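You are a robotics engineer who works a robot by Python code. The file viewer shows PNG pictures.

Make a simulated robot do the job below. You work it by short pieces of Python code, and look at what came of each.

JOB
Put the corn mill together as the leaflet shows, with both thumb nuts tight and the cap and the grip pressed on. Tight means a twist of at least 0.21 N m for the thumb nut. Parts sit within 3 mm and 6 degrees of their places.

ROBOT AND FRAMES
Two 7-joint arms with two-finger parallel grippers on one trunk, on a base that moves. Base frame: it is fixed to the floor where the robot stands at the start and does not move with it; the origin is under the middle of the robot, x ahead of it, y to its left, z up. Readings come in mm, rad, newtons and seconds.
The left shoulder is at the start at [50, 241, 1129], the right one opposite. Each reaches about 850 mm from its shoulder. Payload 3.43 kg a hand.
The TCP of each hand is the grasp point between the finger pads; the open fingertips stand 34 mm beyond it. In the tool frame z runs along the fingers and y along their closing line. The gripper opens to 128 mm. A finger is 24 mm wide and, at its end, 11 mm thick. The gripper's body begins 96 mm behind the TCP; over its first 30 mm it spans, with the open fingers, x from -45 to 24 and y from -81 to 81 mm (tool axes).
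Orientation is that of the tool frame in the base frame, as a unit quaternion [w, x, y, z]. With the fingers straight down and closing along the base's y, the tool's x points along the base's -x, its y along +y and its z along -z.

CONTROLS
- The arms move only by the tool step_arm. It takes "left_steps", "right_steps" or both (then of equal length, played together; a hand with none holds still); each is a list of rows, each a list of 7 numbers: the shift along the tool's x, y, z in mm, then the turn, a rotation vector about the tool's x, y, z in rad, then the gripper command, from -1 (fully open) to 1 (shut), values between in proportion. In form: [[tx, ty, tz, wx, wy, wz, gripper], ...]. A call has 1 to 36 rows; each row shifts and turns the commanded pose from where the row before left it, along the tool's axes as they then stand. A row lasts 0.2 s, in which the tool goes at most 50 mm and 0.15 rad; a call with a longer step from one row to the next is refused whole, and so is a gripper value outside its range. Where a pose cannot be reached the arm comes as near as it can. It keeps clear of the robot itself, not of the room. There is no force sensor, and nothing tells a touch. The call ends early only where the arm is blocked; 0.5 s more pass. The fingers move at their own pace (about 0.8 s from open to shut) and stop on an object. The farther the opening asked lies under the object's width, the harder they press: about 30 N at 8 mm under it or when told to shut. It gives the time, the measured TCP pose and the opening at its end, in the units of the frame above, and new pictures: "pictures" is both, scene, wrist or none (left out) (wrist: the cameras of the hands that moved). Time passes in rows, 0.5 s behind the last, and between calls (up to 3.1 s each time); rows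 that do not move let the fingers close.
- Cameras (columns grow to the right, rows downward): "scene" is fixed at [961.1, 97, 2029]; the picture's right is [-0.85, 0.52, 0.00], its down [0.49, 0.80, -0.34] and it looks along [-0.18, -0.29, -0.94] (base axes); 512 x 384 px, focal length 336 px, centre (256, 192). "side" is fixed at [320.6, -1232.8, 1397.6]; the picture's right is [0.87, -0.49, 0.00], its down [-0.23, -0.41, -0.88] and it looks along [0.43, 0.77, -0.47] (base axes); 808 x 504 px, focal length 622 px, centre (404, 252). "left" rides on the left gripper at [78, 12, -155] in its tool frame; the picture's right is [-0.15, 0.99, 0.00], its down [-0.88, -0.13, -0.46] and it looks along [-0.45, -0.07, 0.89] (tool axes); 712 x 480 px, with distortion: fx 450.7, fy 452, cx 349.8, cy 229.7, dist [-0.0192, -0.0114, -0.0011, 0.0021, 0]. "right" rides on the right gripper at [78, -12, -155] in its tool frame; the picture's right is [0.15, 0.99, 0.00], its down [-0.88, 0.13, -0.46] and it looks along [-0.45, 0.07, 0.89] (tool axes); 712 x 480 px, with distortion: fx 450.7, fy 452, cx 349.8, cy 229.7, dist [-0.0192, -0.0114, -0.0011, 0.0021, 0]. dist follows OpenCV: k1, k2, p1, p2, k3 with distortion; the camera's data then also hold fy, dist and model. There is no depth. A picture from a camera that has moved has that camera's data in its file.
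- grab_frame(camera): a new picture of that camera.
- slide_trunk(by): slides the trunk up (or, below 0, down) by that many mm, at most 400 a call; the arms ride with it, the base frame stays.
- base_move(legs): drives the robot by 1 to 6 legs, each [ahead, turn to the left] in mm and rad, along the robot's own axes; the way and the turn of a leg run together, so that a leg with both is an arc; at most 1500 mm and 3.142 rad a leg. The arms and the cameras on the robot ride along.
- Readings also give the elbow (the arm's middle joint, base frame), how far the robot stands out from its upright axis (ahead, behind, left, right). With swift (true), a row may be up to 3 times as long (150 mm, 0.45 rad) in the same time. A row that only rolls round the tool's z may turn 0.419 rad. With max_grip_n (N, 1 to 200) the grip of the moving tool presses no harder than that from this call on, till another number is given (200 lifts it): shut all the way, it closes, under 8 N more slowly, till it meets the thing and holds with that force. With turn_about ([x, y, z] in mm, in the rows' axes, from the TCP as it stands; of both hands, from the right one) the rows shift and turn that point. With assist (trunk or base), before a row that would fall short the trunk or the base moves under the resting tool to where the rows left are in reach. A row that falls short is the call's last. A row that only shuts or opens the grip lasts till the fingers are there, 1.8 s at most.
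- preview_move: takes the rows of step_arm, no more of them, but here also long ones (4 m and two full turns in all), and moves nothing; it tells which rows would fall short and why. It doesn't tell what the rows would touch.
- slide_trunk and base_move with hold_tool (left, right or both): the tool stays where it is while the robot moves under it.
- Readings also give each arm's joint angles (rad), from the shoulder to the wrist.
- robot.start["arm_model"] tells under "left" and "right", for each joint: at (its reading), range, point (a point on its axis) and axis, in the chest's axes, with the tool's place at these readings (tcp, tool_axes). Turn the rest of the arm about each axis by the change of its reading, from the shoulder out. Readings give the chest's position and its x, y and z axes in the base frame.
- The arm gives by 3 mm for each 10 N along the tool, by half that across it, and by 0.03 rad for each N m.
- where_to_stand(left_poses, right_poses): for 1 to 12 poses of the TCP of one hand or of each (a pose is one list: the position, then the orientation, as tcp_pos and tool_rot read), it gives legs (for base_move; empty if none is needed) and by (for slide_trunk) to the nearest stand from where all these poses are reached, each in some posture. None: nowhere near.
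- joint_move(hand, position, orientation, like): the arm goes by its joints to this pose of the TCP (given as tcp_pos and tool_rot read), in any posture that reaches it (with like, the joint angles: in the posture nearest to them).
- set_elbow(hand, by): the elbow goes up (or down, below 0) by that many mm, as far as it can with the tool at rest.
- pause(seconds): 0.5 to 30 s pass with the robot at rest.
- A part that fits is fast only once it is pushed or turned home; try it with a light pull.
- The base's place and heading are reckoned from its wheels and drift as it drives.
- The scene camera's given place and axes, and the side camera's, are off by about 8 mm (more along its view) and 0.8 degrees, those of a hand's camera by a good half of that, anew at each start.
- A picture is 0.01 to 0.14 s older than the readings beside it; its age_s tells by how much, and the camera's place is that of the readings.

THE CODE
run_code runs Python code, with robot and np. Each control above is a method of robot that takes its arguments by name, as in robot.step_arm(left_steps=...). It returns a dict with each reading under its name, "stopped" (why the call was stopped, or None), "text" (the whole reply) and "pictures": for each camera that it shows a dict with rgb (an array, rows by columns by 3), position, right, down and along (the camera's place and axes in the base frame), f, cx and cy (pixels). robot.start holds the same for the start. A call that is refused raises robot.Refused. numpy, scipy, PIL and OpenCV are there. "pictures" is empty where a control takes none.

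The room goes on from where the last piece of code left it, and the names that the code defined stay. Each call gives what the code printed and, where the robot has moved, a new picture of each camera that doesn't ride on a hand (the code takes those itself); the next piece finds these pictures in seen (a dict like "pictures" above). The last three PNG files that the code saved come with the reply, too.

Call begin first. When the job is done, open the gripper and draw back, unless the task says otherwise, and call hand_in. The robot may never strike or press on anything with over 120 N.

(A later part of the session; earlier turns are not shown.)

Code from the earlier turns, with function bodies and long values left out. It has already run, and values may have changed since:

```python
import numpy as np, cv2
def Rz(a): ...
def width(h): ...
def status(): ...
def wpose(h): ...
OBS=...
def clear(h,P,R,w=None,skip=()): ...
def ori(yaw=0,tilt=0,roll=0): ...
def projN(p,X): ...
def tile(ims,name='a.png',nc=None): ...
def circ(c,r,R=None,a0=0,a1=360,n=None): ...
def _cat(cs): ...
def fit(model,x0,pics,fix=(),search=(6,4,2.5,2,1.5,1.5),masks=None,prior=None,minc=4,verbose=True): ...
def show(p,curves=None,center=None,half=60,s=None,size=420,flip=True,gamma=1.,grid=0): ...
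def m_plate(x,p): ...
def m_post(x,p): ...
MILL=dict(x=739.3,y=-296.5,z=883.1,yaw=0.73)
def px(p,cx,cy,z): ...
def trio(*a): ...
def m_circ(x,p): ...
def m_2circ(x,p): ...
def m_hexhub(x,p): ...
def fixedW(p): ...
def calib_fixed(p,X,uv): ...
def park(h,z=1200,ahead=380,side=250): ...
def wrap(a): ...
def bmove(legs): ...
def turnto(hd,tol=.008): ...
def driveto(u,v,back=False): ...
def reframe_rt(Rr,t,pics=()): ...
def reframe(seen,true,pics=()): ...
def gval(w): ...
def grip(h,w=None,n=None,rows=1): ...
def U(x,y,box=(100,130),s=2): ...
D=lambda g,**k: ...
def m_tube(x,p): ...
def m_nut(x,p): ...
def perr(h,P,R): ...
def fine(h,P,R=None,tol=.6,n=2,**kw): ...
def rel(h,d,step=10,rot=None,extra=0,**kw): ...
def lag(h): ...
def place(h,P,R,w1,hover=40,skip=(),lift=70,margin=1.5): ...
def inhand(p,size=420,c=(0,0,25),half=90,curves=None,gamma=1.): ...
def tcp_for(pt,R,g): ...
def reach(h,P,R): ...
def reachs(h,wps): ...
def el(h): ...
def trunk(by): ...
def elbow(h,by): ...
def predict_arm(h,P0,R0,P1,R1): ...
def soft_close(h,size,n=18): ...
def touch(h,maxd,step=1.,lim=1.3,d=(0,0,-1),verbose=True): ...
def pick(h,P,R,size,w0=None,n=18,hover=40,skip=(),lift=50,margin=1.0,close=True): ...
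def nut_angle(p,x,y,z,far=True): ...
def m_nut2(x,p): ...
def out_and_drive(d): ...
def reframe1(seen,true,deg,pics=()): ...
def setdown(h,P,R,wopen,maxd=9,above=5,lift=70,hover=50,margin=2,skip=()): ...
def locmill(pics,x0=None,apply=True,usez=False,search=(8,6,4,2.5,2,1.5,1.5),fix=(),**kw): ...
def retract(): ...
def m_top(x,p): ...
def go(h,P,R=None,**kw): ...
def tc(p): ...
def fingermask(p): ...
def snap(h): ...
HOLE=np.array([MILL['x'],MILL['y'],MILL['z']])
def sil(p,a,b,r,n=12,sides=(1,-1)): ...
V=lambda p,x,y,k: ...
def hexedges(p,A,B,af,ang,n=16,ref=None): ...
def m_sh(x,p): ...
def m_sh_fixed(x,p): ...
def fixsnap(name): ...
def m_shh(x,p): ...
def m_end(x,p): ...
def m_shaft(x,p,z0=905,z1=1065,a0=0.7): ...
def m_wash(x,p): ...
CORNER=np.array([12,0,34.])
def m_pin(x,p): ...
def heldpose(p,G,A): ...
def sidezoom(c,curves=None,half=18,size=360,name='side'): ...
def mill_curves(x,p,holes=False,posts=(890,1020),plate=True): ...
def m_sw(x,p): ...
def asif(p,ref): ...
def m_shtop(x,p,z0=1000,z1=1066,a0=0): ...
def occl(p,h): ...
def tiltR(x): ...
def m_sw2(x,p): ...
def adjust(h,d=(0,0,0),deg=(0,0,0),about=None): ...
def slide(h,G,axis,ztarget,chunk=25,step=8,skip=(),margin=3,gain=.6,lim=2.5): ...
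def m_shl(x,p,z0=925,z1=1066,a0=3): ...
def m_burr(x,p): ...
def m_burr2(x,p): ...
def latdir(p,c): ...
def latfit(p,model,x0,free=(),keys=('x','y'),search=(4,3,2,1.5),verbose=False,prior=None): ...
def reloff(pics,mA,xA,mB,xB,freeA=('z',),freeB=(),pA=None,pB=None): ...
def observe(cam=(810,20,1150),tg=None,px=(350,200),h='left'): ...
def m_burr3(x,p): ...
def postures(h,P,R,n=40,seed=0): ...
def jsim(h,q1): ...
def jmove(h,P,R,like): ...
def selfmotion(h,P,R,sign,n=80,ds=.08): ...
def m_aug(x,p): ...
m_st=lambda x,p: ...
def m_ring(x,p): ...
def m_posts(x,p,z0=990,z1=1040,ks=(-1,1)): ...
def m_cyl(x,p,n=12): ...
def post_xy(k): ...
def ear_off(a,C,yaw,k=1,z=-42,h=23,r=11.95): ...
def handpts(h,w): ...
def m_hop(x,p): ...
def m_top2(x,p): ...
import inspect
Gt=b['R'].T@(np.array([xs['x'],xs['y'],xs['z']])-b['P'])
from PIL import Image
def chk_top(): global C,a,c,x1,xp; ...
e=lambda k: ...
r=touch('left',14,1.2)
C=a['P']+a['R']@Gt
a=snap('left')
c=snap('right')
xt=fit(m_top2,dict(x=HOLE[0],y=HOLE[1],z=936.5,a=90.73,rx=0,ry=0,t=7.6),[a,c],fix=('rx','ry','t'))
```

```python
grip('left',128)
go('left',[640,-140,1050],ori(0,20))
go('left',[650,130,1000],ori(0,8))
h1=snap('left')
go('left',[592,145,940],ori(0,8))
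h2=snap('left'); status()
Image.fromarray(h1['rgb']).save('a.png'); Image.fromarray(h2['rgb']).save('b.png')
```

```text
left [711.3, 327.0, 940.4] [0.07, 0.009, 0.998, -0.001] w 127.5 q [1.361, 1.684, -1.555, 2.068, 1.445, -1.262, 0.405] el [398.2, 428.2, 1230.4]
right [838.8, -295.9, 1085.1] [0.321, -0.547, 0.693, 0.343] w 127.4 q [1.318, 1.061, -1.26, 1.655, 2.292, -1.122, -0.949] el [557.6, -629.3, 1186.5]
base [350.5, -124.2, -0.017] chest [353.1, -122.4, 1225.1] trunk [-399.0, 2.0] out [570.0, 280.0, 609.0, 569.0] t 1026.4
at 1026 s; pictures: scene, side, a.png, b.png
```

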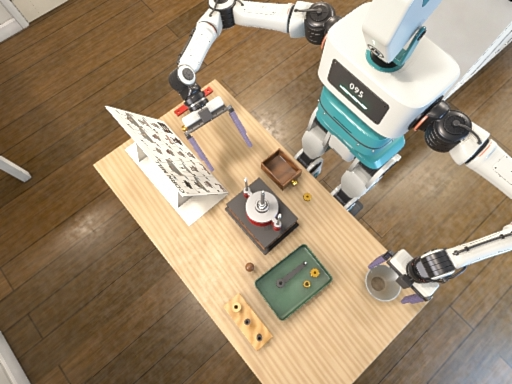

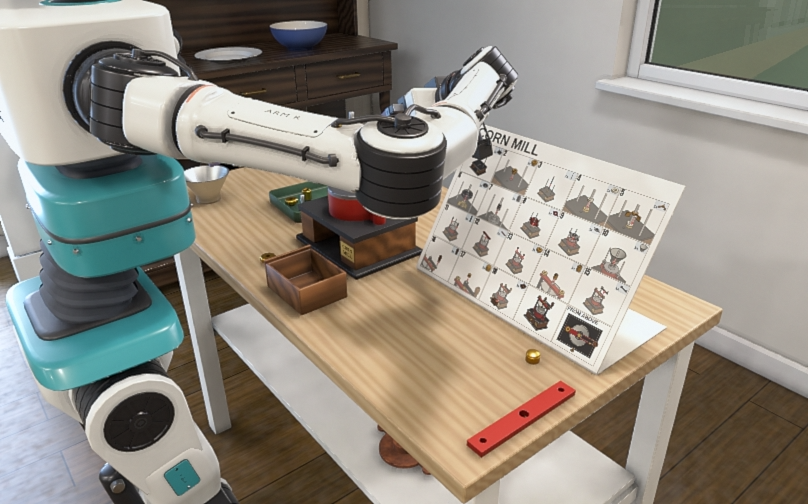

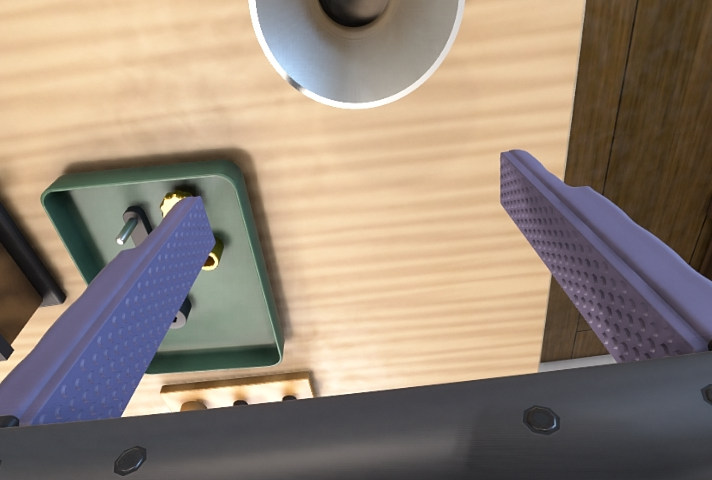

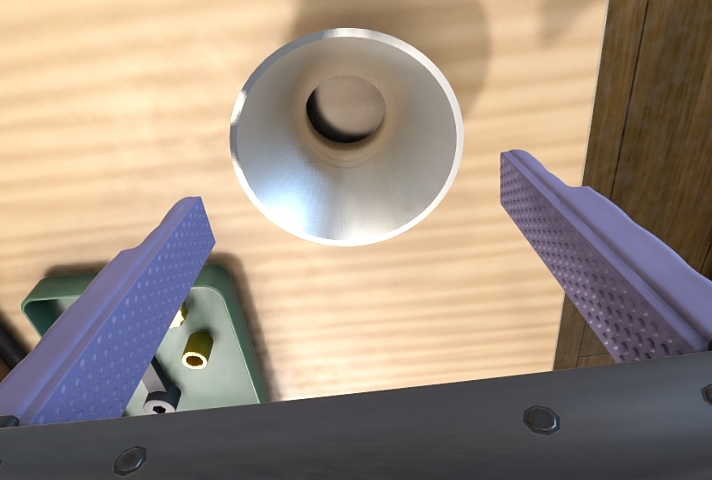

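```python
xh=fit(m_hop,dict(x=591.5,y=145,z=868,r=58.4),[h1,h2])
def m_hop2(x,p):
    Q=tiltR(x); c=np.array([x['x'],x['y'],x['z']]); u=Q[:,2]
    return [circ(c,x['r'],Q,n=60),circ(c-u*x['h'],x['rb'],Q,n=36)]
xh2=fit(m_hop2,dict(xh,rx=0,ry=0,h=xh['z']-801.3,rb=24.3),[h1,h2],fix=('rx','ry','h'))
tile([show(h2,m_hop2(xh2,h2),center=[xh['x'],xh['y'],xh['z']],half=130,size=800),show(h1,m_hop2(xh2,h1),center=[xh['x'],xh['y'],xh['z']],half=130,size=800)])
```

```text
x=592.06 y=144.68 z=868.75(±0.64) r=57.83 | inl 88/120 rms 0.39
x=591.95 y=144.68 z=869.02(±0.57) r=57.76 rx=0.00 ry=0.00 h=67.45 rb=24.56 | inl 122/192 rms 0.39
at 1026 s; pictures: a.png
```

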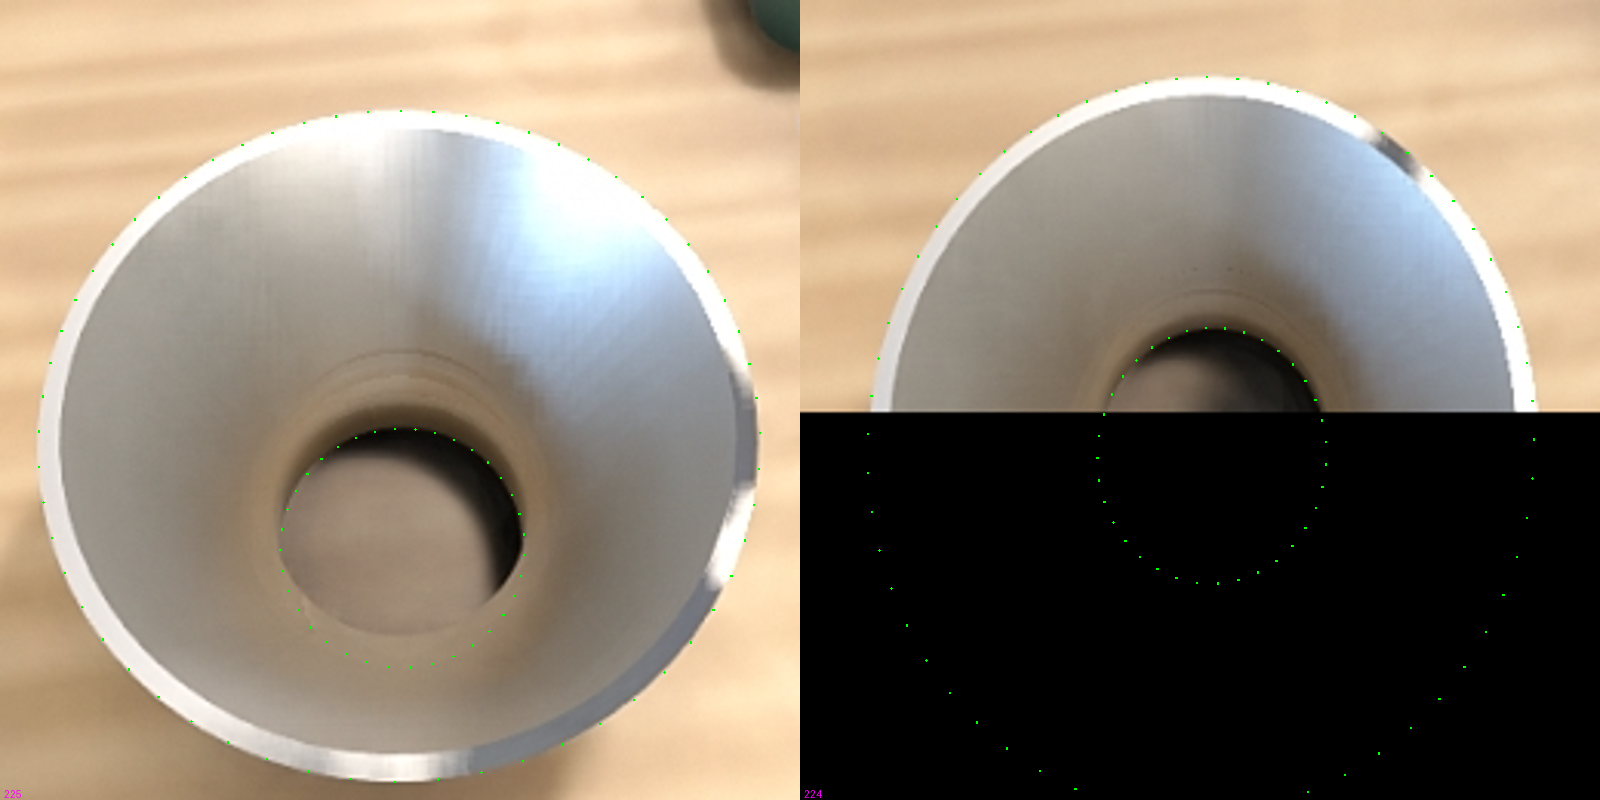

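```python
OBS.pop('hopper',None)
Rh=ori(0,8); Ph=tcp_for([592,144.7,869],Rh,(0,0,12))
go('left',Ph+[0,0,32],Rh,step=15); fine('left',Ph+[0,0,32],Rh,n=1)
a=snap('left'); xh=fit(m_hop,dict(x=592,y=144.7,z=869,r=57.8),[a],fix=('r',))
print(a['R'].T@(np.array([xh['x'],xh['y'],xh['z']])-a['P']))
go('left',Ph,Rh,step=8); fine('left',Ph,Rh,n=1)
a=snap('left'); xh=fit(m_hop,dict(x=592,y=144.7,z=869,r=57.8),[a],fix=('r',))
print(a['R'].T@(np.array([xh['x'],xh['y'],xh['z']])-a['P']))
tile([show(a,m_hop(xh,a),center=[592,144.7,869],half=220,size=800)])
```

```text
x=591.14 y=144.77 z=868.52 r=57.80 | inl 60/60 rms 0.20
[ 5.52 -0.03 44.25]
x=591.46 y=144.46 z=867.81 r=57.80 | inl 52/60 rms 0.20
[-0.26 -0.29 13.47]
at 1031 s; pictures: scene, side, a.png
```

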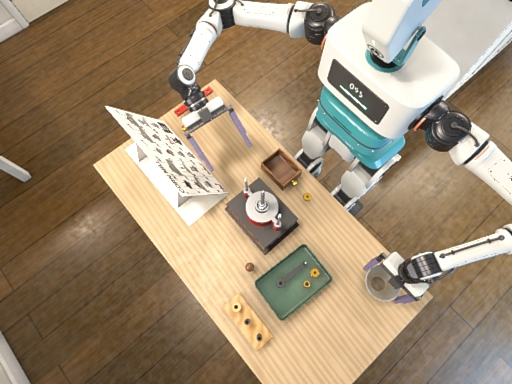

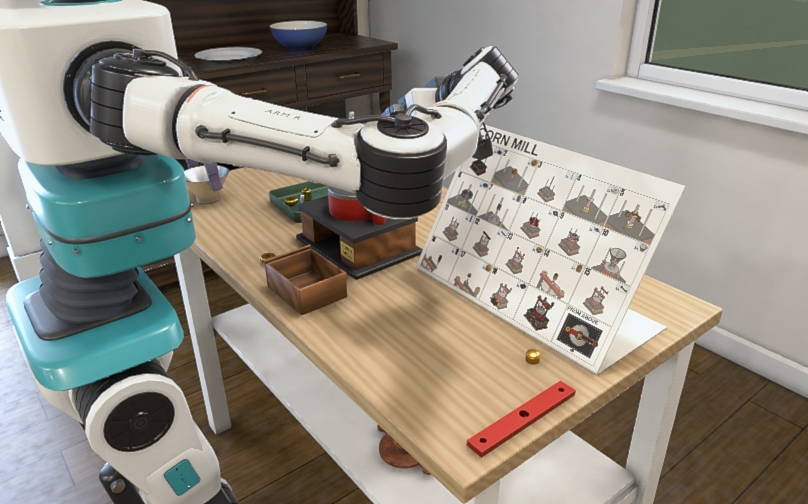

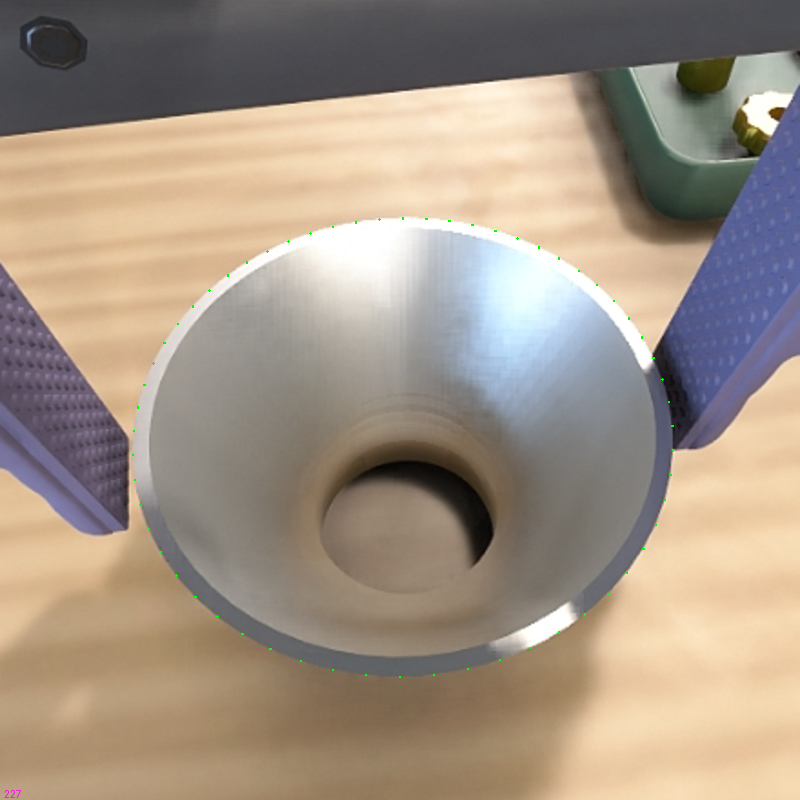

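```python
soft_close('left',116,20); print(width('left'))
b=snap('left'); xs=fit(m_hop2,dict(xh,rx=0,ry=0,h=67.4,rb=24.55),[b],fix=('rx','ry','h','r','rb'))
rel('left',[0,0,25],8)
a=snap('left'); print(width('left'))
C=a['P']+a['R']@(b['R'].T@(np.array([xs['x'],xs['y'],xs['z']])-b['P']))
x2=fit(m_hop2,dict(xs,x=C[0],y=C[1],z=C[2]),[a],fix=('h','r','rb'))
x1=fit(m_hop2,xs,[b],fix=('h','r','rb'))
print(C)
tile([show(b,m_hop2(x1,b),center=[xs['x'],xs['y'],xs['z']],half=180,size=700),show(a,m_hop2(x2,a),center=C,half=180,size=700)])
```

```text
115.4
x=591.44 y=144.76 z=867.87 r=57.80 rx=0.00 ry=0.00 h=67.40 rb=24.55 | inl 73/96 rms 0.30
115.3
x=591.05 y=145.98 z=892.98 r=57.80 rx=-0.18 ry=-0.28 h=67.40 rb=24.55 | inl 73/96 rms 0.25
x=591.50 y=144.85 z=867.60 r=57.80 rx=-0.17 ry=-0.24 h=67.40 rb=24.55 | inl 76/96 rms 0.26
[590.97 145.88 893.29]
at 1036 s; pictures: scene, side, a.png
```

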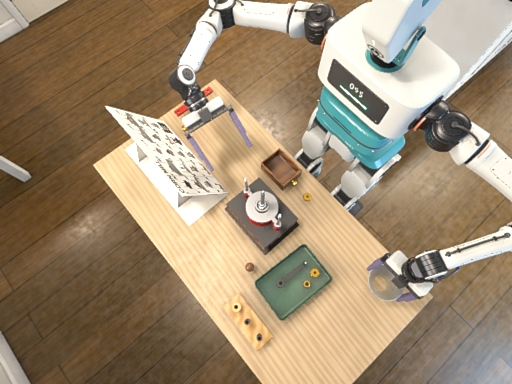

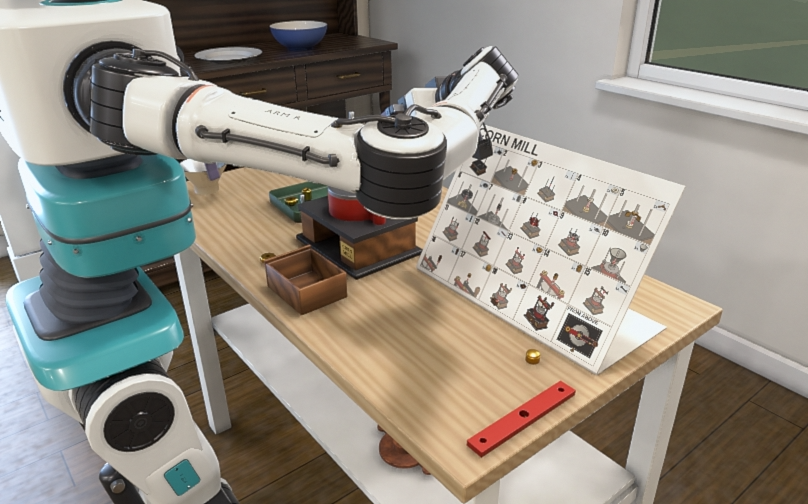

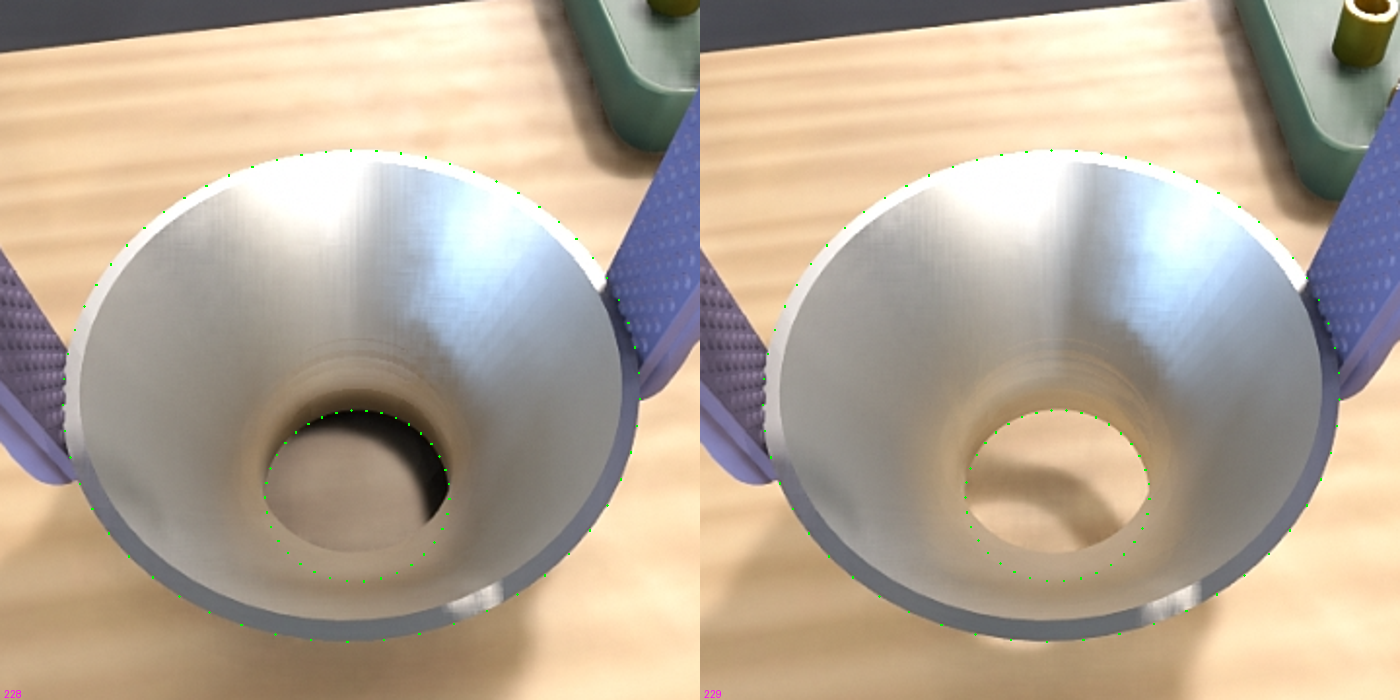

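```python
Gh=b['R'].T@(np.array([xs['x'],xs['y'],xs['z']])-b['P']); Rg=b['R']
RH=lambda hd: Rz(np.radians(hd))@Rg
go('left',tcp_for([640,145,1000],RH(-10),Gh),RH(-10))
go('left',tcp_for([720,40,1100],RH(-50),Gh),RH(-50))
status()
go('left',tcp_for([739,-130,1170],RH(-90),Gh),RH(-90))
status()
```

```text
left [834.7, 222.4, 1113.5] [0.067, 0.436, 0.897, -0.027] w 115.3 q [1.616, 1.11, -1.232, 1.658, 1.665, -1.806, -0.312] el [566.3, 382.5, 1233.1]
right [838.7, -296.1, 1085.4] [0.321, -0.547, 0.693, 0.343] w 127.4 q [1.339, 1.063, -1.274, 1.655, 2.3, -1.124, -0.946] el [559.2, -629.6, 1188.0]
base [350.5, -124.3, -0.017] chest [352.7, -122.4, 1221.7] trunk [-395.0, 6.0] out [570.0, 280.0, 576.0, 569.0] t 1039.3
left [852.7, 50.9, 1184.5] [0.05, 0.713, 0.698, -0.05] w 115.3 q [1.857, 0.644, -1.381, 1.436, 1.857, -1.845, -0.688] el [657.2, 284.0, 1302.1]
right [839.2, -295.9, 1084.6] [0.321, -0.547, 0.693, 0.343] w 127.4 q [1.332, 1.063, -1.276, 1.655, 2.3, -1.119, -0.951] el [554.7, -631.0, 1189.1]
base [350.5, -124.3, -0.017] chest [353.7, -125.1, 1224.9] trunk [-395.0, 6.0] out [571.0, 280.0, 480.0, 569.0] t 1041.6
at 1042 s; pictures: scene, side
```

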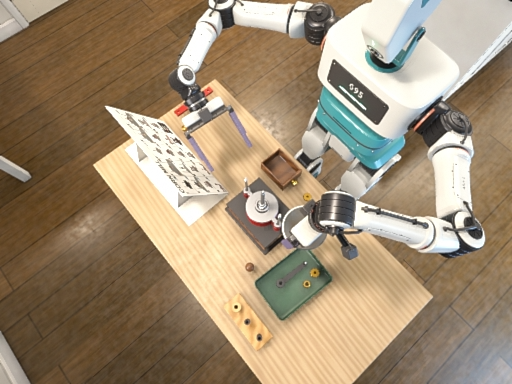

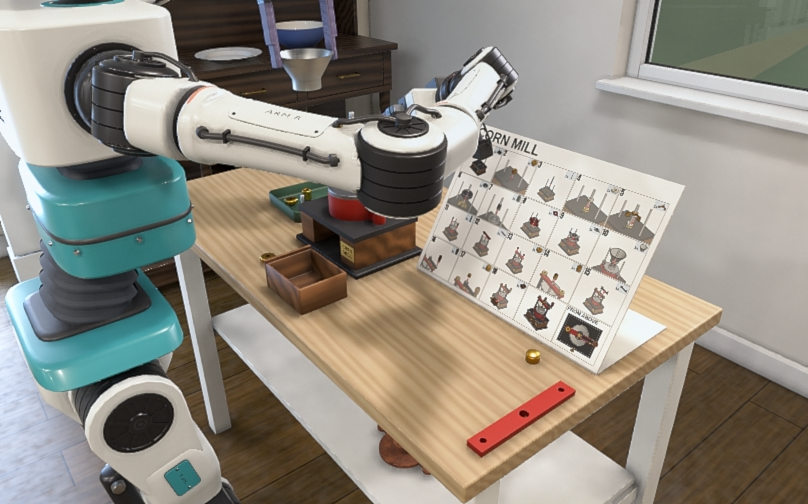

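```python
Rh=RH(-90)
go('left',tcp_for([739.3,-296.5,1170],Rh,Gh),Rh); fine('left',tcp_for([739.3,-296.5,1168],Rh,Gh),Rh,n=1)
a=snap('left'); c=snap('right'); status()
C=a['P']+a['R']@Gh
x2=fit(m_hop2,dict(xs,x=C[0],y=C[1],z=C[2]),[a],fix=('h','r','rb')); print(C)
tile([show(a,m_hop2(x2,a),center=C,half=180,size=700),show(c,m_hop2(x2,c),center=C-[0,0,70],half=130,size=700)])
```

```text
left [848.4, -116.7, 1181.4] [0.053, 0.715, 0.695, -0.05] w 115.3 q [1.874, 0.227, -1.401, 1.241, 1.852, -1.754, -0.487] el [697.5, 160.5, 1317.2]
right [839.0, -296.0, 1084.9] [0.321, -0.547, 0.693, 0.343] w 127.4 q [1.333, 1.063, -1.276, 1.655, 2.3, -1.121, -0.949] el [555.8, -628.6, 1188.3]
base [350.5, -124.3, -0.017] chest [352.8, -122.6, 1223.5] trunk [-395.0, 6.0] out [570.0, 280.0, 358.0, 569.0] t 1044.7
x=739.53 y=-297.25 z=1167.71 r=57.80 rx=-0.46 ry=0.07 h=67.40 rb=24.55 | inl 72/96 rms 0.31
[ 739.45 -297.18 1168.05]
at 1045 s; pictures: scene, side, a.png
```

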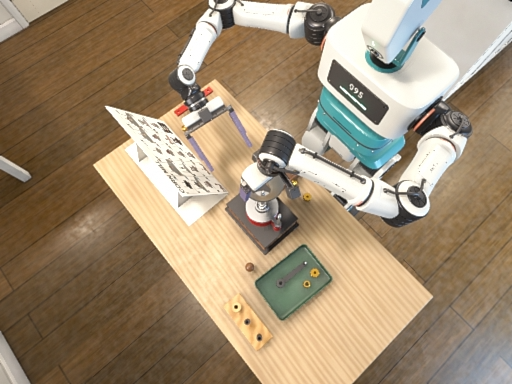

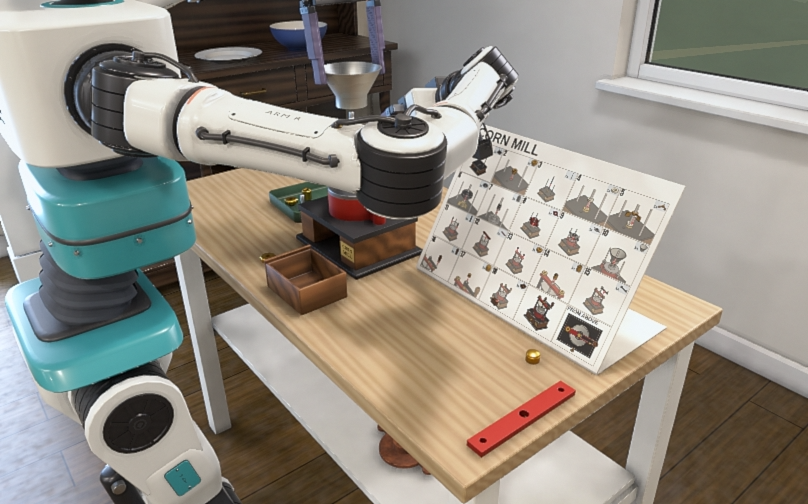

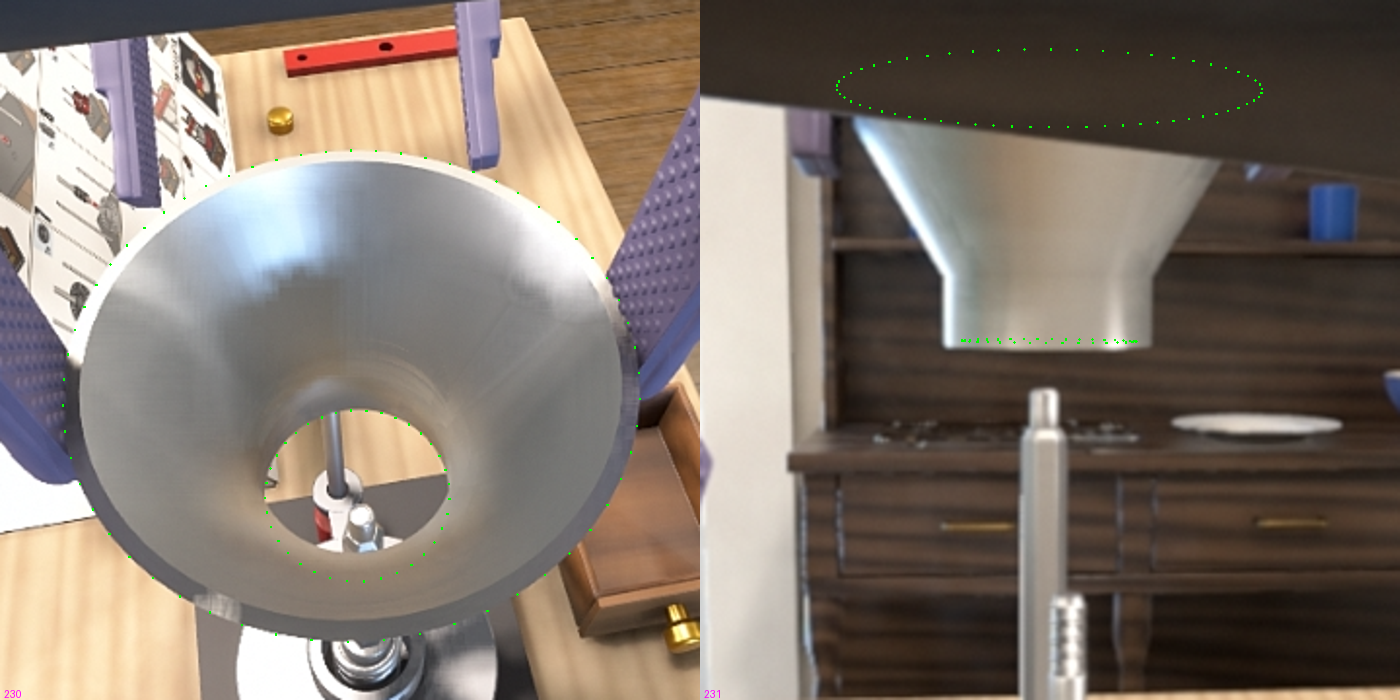

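```python
SK=('auger','washer','ears','neck')
go('left',tcp_for([739.0,-296.5,1032],Rh,Gh),Rh,step=15,skip=SK,margin=4); fine('left',tcp_for([739.0,-296.5,1031],Rh,Gh),Rh,n=1,skip=SK,margin=4)
def m_neck(x,p):
    c=np.array([x['x'],x['y'],x['z']]); return [circ(c,17.9,np.eye(3),n=40)]
def chk_hop():
    global a,c,C,x2,xn
    a=snap('left'); c=snap('right')
    C=a['P']+a['R']@Gh
    x2=fit(m_hop2,dict(xs,x=C[0],y=C[1],z=C[2]),[a],fix=('h','r','rb')); print(C)
    S=np.array([x2['x'],x2['y'],x2['z']])-tiltR(x2)[:,2]*67.4; print('spout',S)
    xn=fit(m_neck,dict(x=738.8,y=-296.4,z=956.7),[a],fix=('z',))
    sp,l=latfit(c,m_cyl,dict(x=S[0],y=S[1],z=S[2]+2,h=14,r=28),('r',)); nk,l=latfit(c,m_cyl,dict(x=738.8,y=-296.4,z=939,h=14,r=23.6),('r',))
    print('obs',l,l@[nk['x']-sp['x'],nk['y']-sp['y']],sp['r'],nk['r'])
    tile([show(a,m_hop2(x2,a)+m_neck(xn,a),center=S,half=70,size=700),show(c,m_cyl(sp,c)+m_cyl(nk,c),center=S,half=70,size=700)])
chk_hop()
```

```text
x=740.52 y=-296.28 z=1029.57 r=57.80 rx=0.02 ry=0.40 h=67.40 rb=24.55 | inl 67/96 rms 0.30
[ 740.45 -296.29 1029.69]
spout [ 740.05 -296.25  962.17]
x=738.83 y=-298.46 z=956.70 | inl 22/40 rms 0.53
obs [-1.    0.05] 0.3578226468205712 28.98826760705246 23.37580524813877
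at 1049 s; pictures: scene, side, a.png
```

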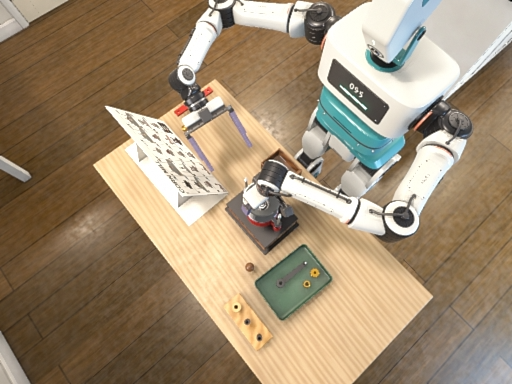

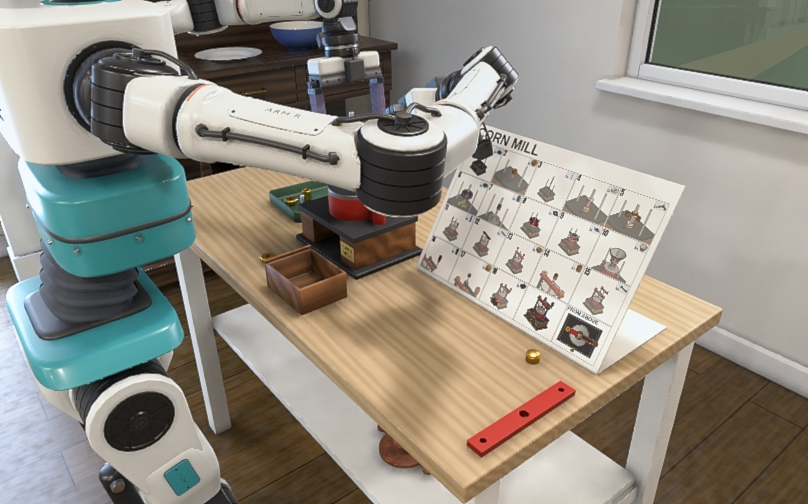

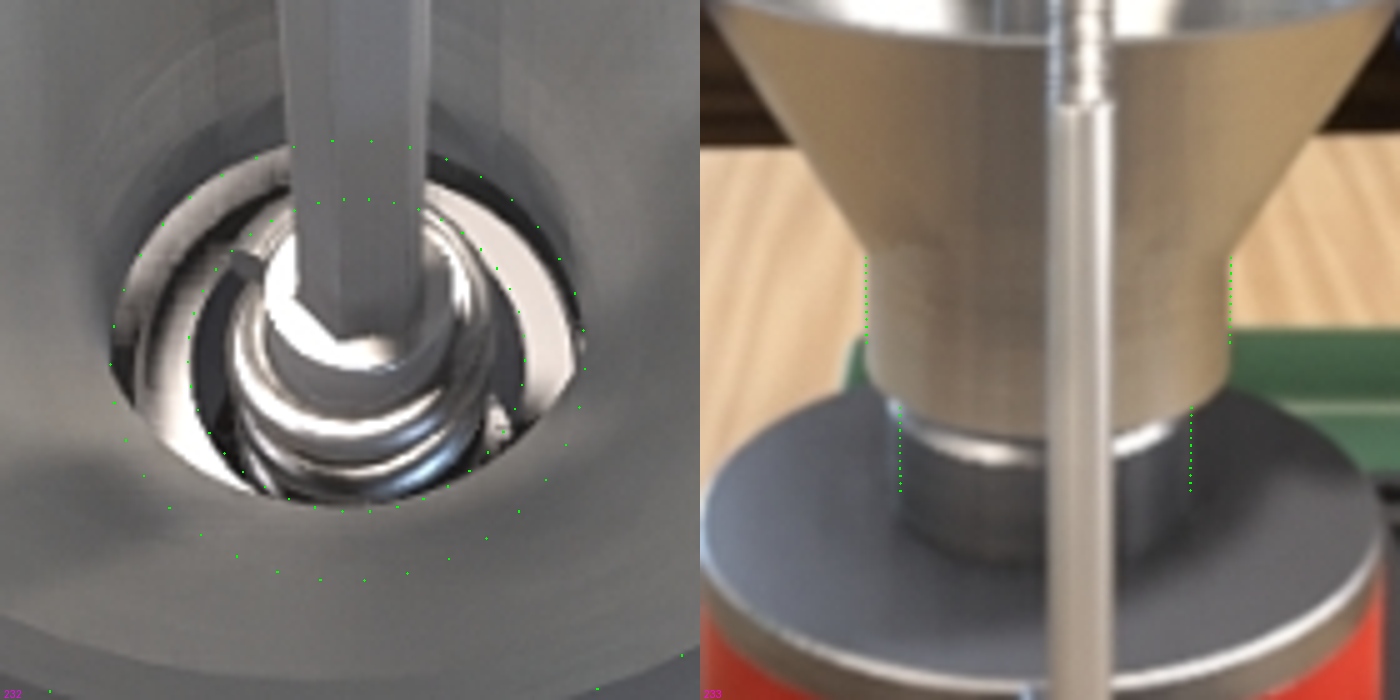

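```python
rel('left',[-1.1,-0.8,-2],5)
chk_hop()
im=Image.open('a.png').copy()
tile([show(a,m_posts(dict(x=MILL['x'],y=MILL['y'],yaw=MILL['yaw']),a)+[circ(np.r_[post_xy(k),1042.5],3,np.eye(3),n=12) for k in(-1,1)],center=C,half=240,size=960)],'b.png')
```

```text
x=739.51 y=-297.38 z=1028.28 r=57.80 rx=0.08 ry=0.39 h=67.40 rb=24.55 | inl 65/96 rms 0.26
[ 739.43 -297.39 1028.47]
spout [ 739.05 -297.29  960.88]
x=738.65 y=-299.21 z=956.70 | inl 21/40 rms 0.52
obs [-1.    0.05] -0.501331631662879 28.94881141711261 23.36469513667946
at 1049 s; pictures: scene, side, a.png, b.png
```

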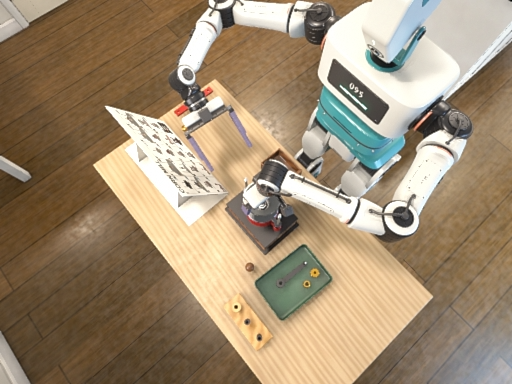

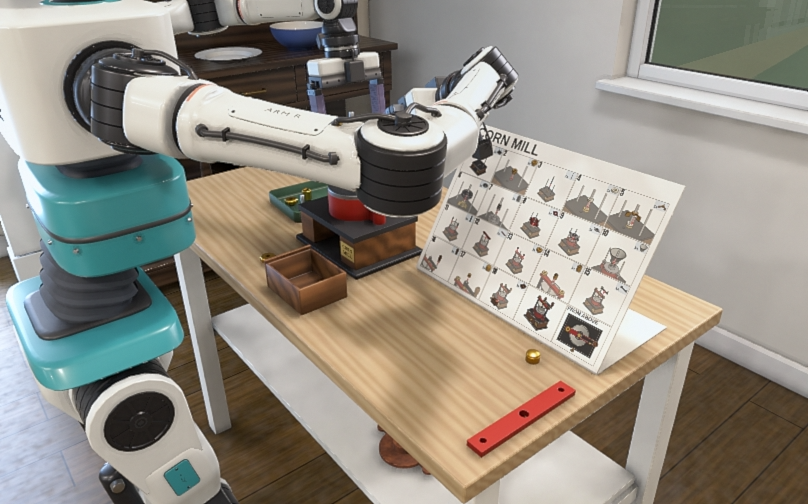

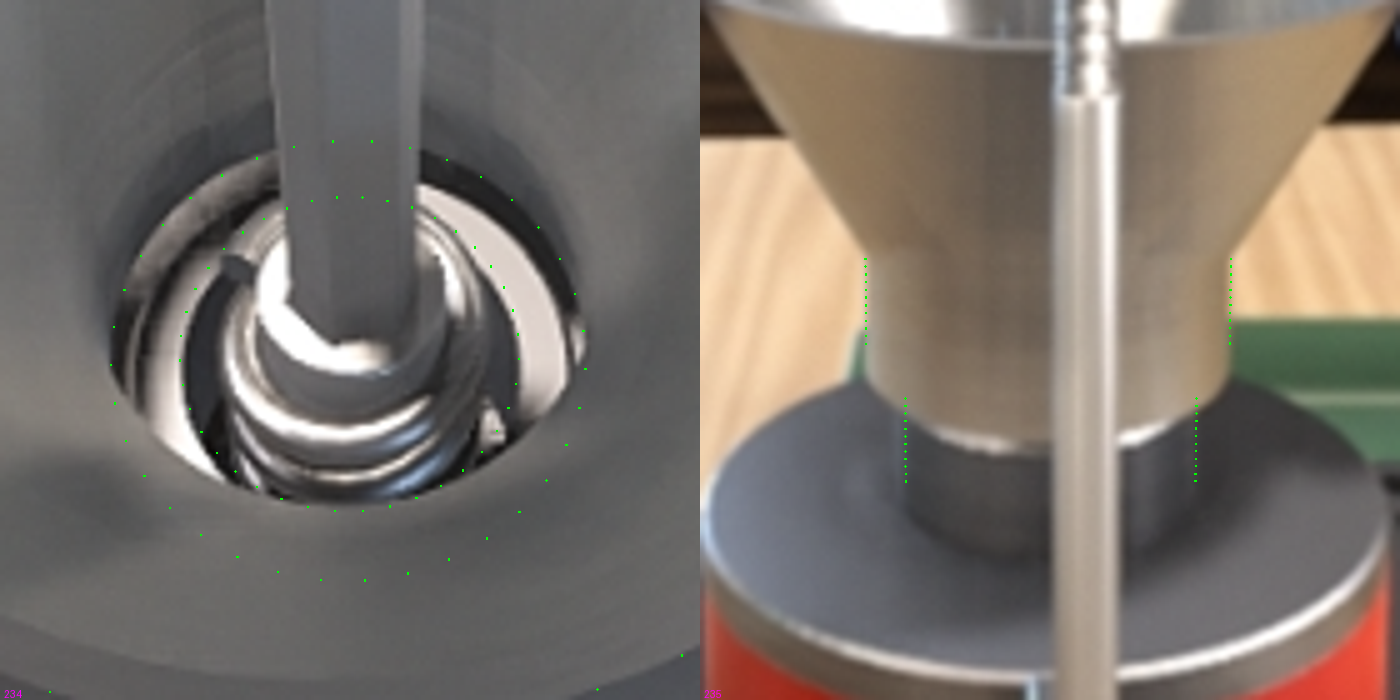

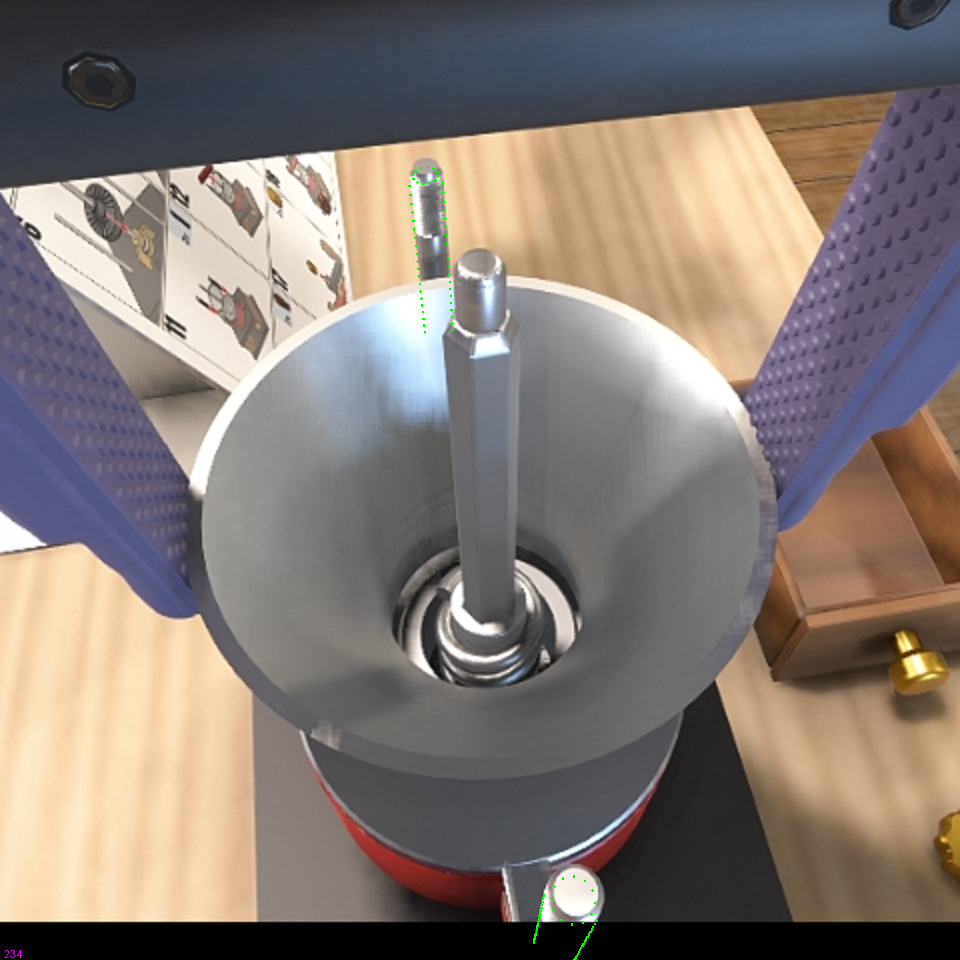

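```python
rel('left',[0,-0.7,0],5)
r=touch('left',28,1.5); print(r, wpose('left')[0]+wpose('left')[1]@Gh)
a=snap('left'); c=snap('right'); C=a['P']+a['R']@Gh
x2=fit(m_hop2,dict(xs,x=C[0],y=C[1],z=C[2]),[a],fix=('h','r','rb')); print(C)
tile([show(a,None,center=C-[0,0,50],half=120,size=700),show(c,None,center=C-[0,0,50],half=80,size=700)])
```

```text
touch [(1.5, 0.1), (3.0, 1.1), (4.5, -0.4), (6.0, 0.2), (7.5, 0.3), (9.0, -0.8), (10.5, -0.1), (12.0, -0.4), (13.5, 0.1), (15.0, -0.5), (16.5, 0.1), (18.0, -0.2), (19.5, -0.3), (21.0, -0.3), (22.5, 1.2), (24.0, 2.8)] HIT pos [ 738.13 -297.06 1020.59]
True [ 738.19 -299.06 1007.27]
x=738.45 y=-298.54 z=1007.17 r=57.80 rx=0.39 ry=0.27 h=67.40 rb=24.55 | inl 54/96 rms 0.30
[ 738.37 -298.63 1007.12]
at 1057 s; pictures: scene, side, a.png
```

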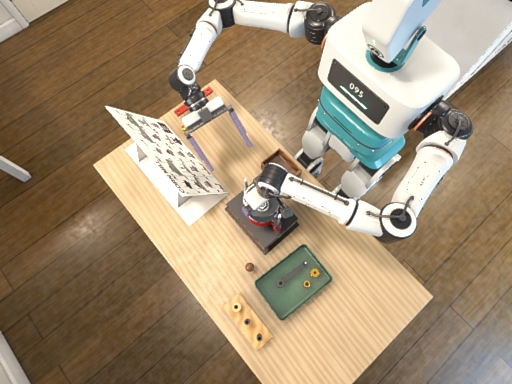

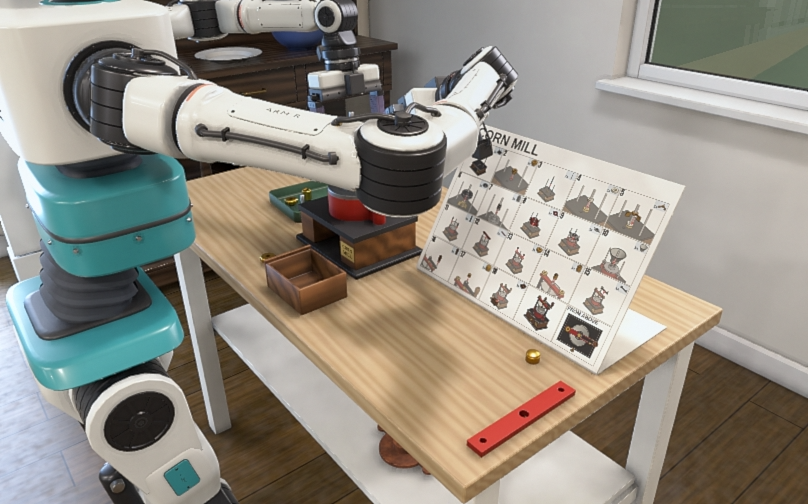

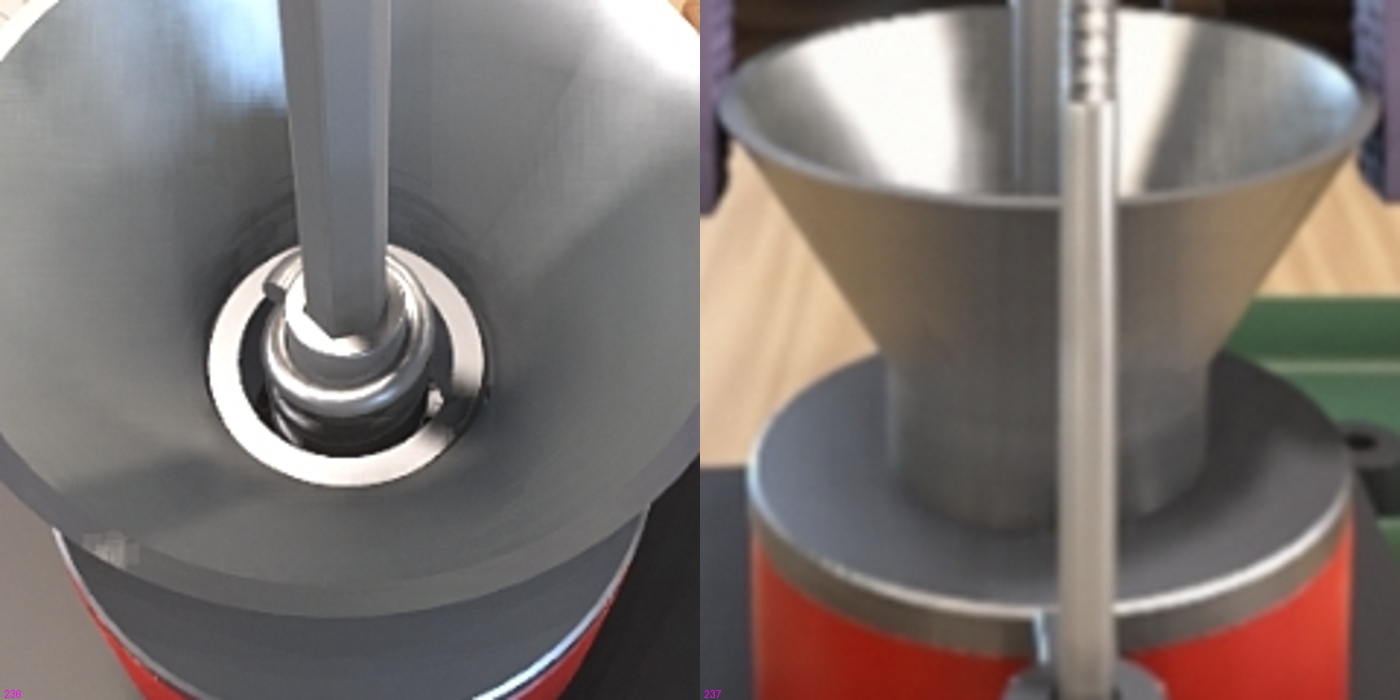

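```python
rel('left',[0,0,2.5],2); grip('left',None,6); grip('left',128)
a0=snap('left')
rel('left',[0,0,30],10); rel('left',[0,0,60],20)
a=snap('left'); c=snap('right')
x2=fit(m_hop,dict(x=739,y=-297,z=1005,r=57.8),[a0],fix=('r',))
x2=fit(m_hop,dict(x=739,y=-297,z=1005,r=57.8),[a],fix=('r',))
x3=fit(m_hop,dict(x=739,y=-297,z=1005,r=57.8),[c],fix=('r','y'))
tile([show(a,m_hop(x2,a),center=[739,-297,980],half=140,size=700),show(c,None,center=[739,-297,960],half=80,size=700)])
OBS['hop1']=('cyl',739.3,-296.5,937,975,40); OBS['hop2']=('cyl',739.3,-296.5,975,1006,58.5)
```

```text
x=738.00 y=-298.24 z=1006.83 r=57.80 | inl 49/60 rms 0.29
x=737.83 y=-297.02 z=1007.60 r=57.80 | inl 60/60 rms 0.22
x=737.24 y=-297.00 z=1004.67 r=57.80 | inl 45/60 rms 0.41
at 1061 s; pictures: scene, side, a.png
```

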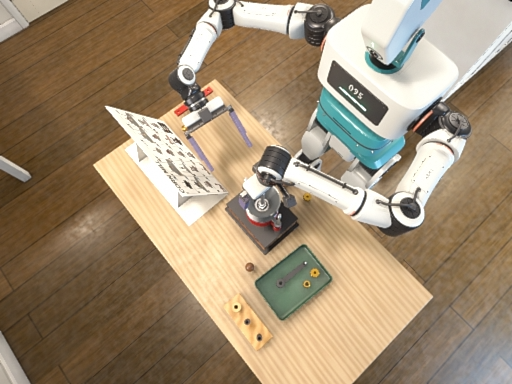

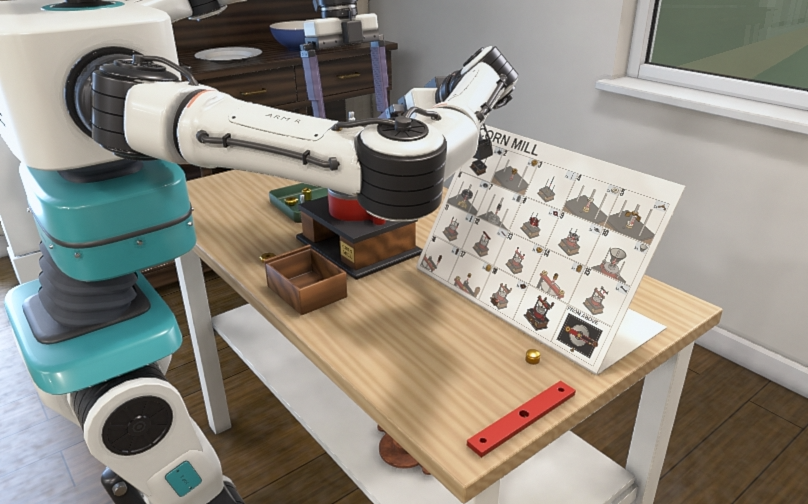

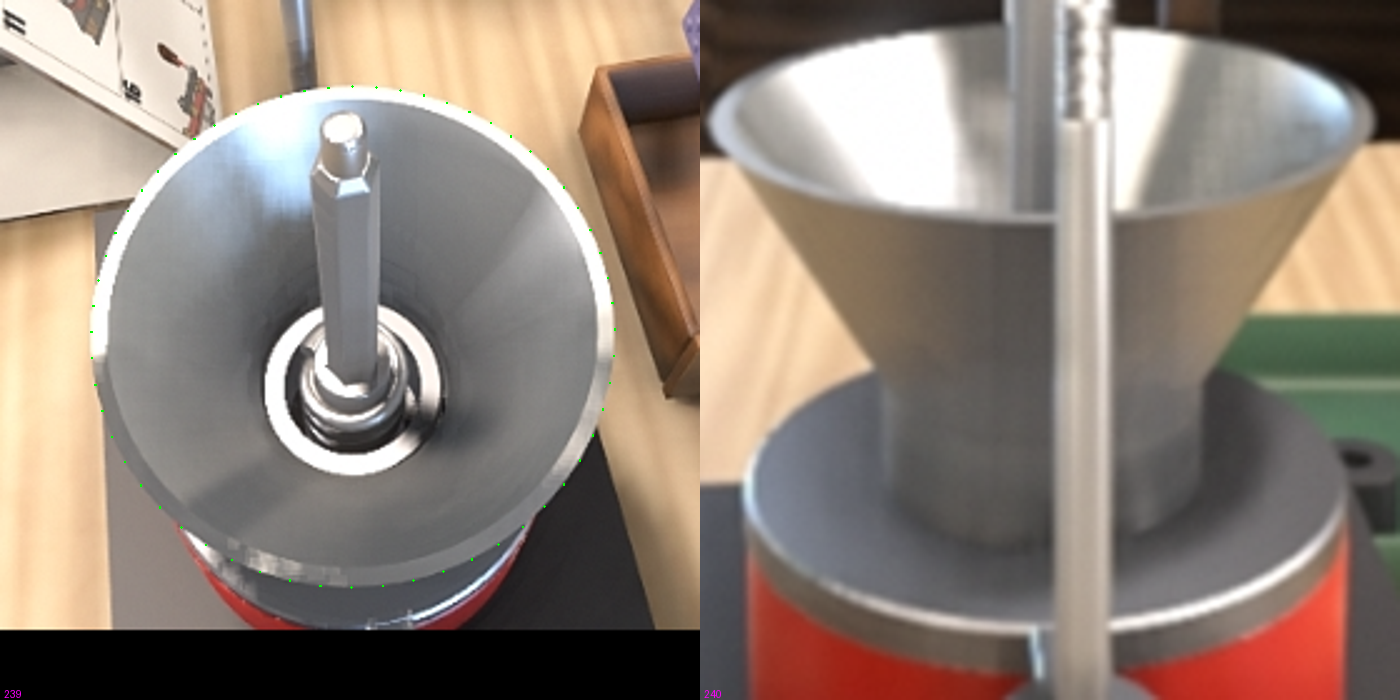

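```python
P0,R0=wpose('left')
go('left',P0+[0,0,30],R0)
go('left',[760,-120,1140],ori(-70,12)); grip('left',50)
go('left',[880,-40,1040],ori(-20,25)); status()
for hd,t in [(0,10),(0,15),(0,20),(0,25),(0,30)]:
    R=ori(hd,t)
    print(hd,t,reach('left',tcp_for([1006,5,872],R,CORNER),R)[:100],'|',reach('left',tcp_for([1006,-54,872+90],R,CORNER),R)[:100])
for hd,t in [(-90,20),(-90,30)]:
    R=ori(hd,t)
    for z in (1115,996):
        P=tcp_for([740,-374+5,z],R,CORNER); print(hd,t,z,reach('left',P,R)[:100],clear('left',P,R,17,skip=('postR',))[:3])
```

```text
left [992.0, 136.9, 1041.0] [0.21, 0.179, 0.96, -0.036] w 51.1 q [1.606, 0.803, -1.527, 1.375, 1.478, -1.227, 0.237] el [643.0, 321.8, 1233.9]
right [838.9, -296.0, 1084.9] [0.321, -0.547, 0.693, 0.343] w 127.4 q [1.333, 1.063, -1.276, 1.655, 2.3, -1.121, -0.949] el [555.3, -628.3, 1189.9]
base [350.5, -124.3, -0.017] chest [353.6, -123.4, 1224.5] trunk [-395.0, 6.0] out [669.0, 280.0, 513.0, 569.0] t 1072.3
0 10 left hand would fall short: row 5, 6, 7 (row 5: the arm is stretched; short by 16.0 mm and 0.035 rad | left hand would fall short: row 4, 5 (row 4: the arm is stretched; short by 22.0 mm and 0.07 rad; no
0 15 left hand would fall short: row 6, 7 (row 6: the arm is stretched; short by 28.0 mm and 0.052 rad; n | left hand would fall short: row 4, 5 (row 4: joint 4 at its end (1 is at the shoulder); short by 8.0
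0 20 left hand would fall short: row 6, 7 (row 6: the arm is stretched; short by 9.0 mm and 0.017 rad; no | left hand would fall short: row 5 (row 5: the arm is stretched; short by 18.0 mm and 0.052 rad; no c
0 25 left hand would fall short: row 7 (row 7: the arm is stretched; short by 14.0 mm and 0.017 rad; no c | every row is in reach
0 30 every row is in reach | every row is in reach
-90 20 1115 every row is in reach [(70.7, 'finger', 'shaft'), (109.9, 'finger', 'hop2'), (143.8, 'finger', 'hop1')]
-90 20 996 every row is in reach [(10.2, 'finger', 'hop2'), (28.5, 'body', 'shaft'), (29.3, 'finger', 'shaft')]
-90 30 1115 every row is in reach [(70.3, 'finger', 'shaft'), (109.9, 'finger', 'hop2'), (134.6, 'body', 'shaft')]
-90 30 996 every row is in reach [(7.8, 'finger', 'hop2'), (11.0, 'finger', 'shaft'), (15.6, 'body', 'shaft')]
at 1072 s; pictures: scene, side
```

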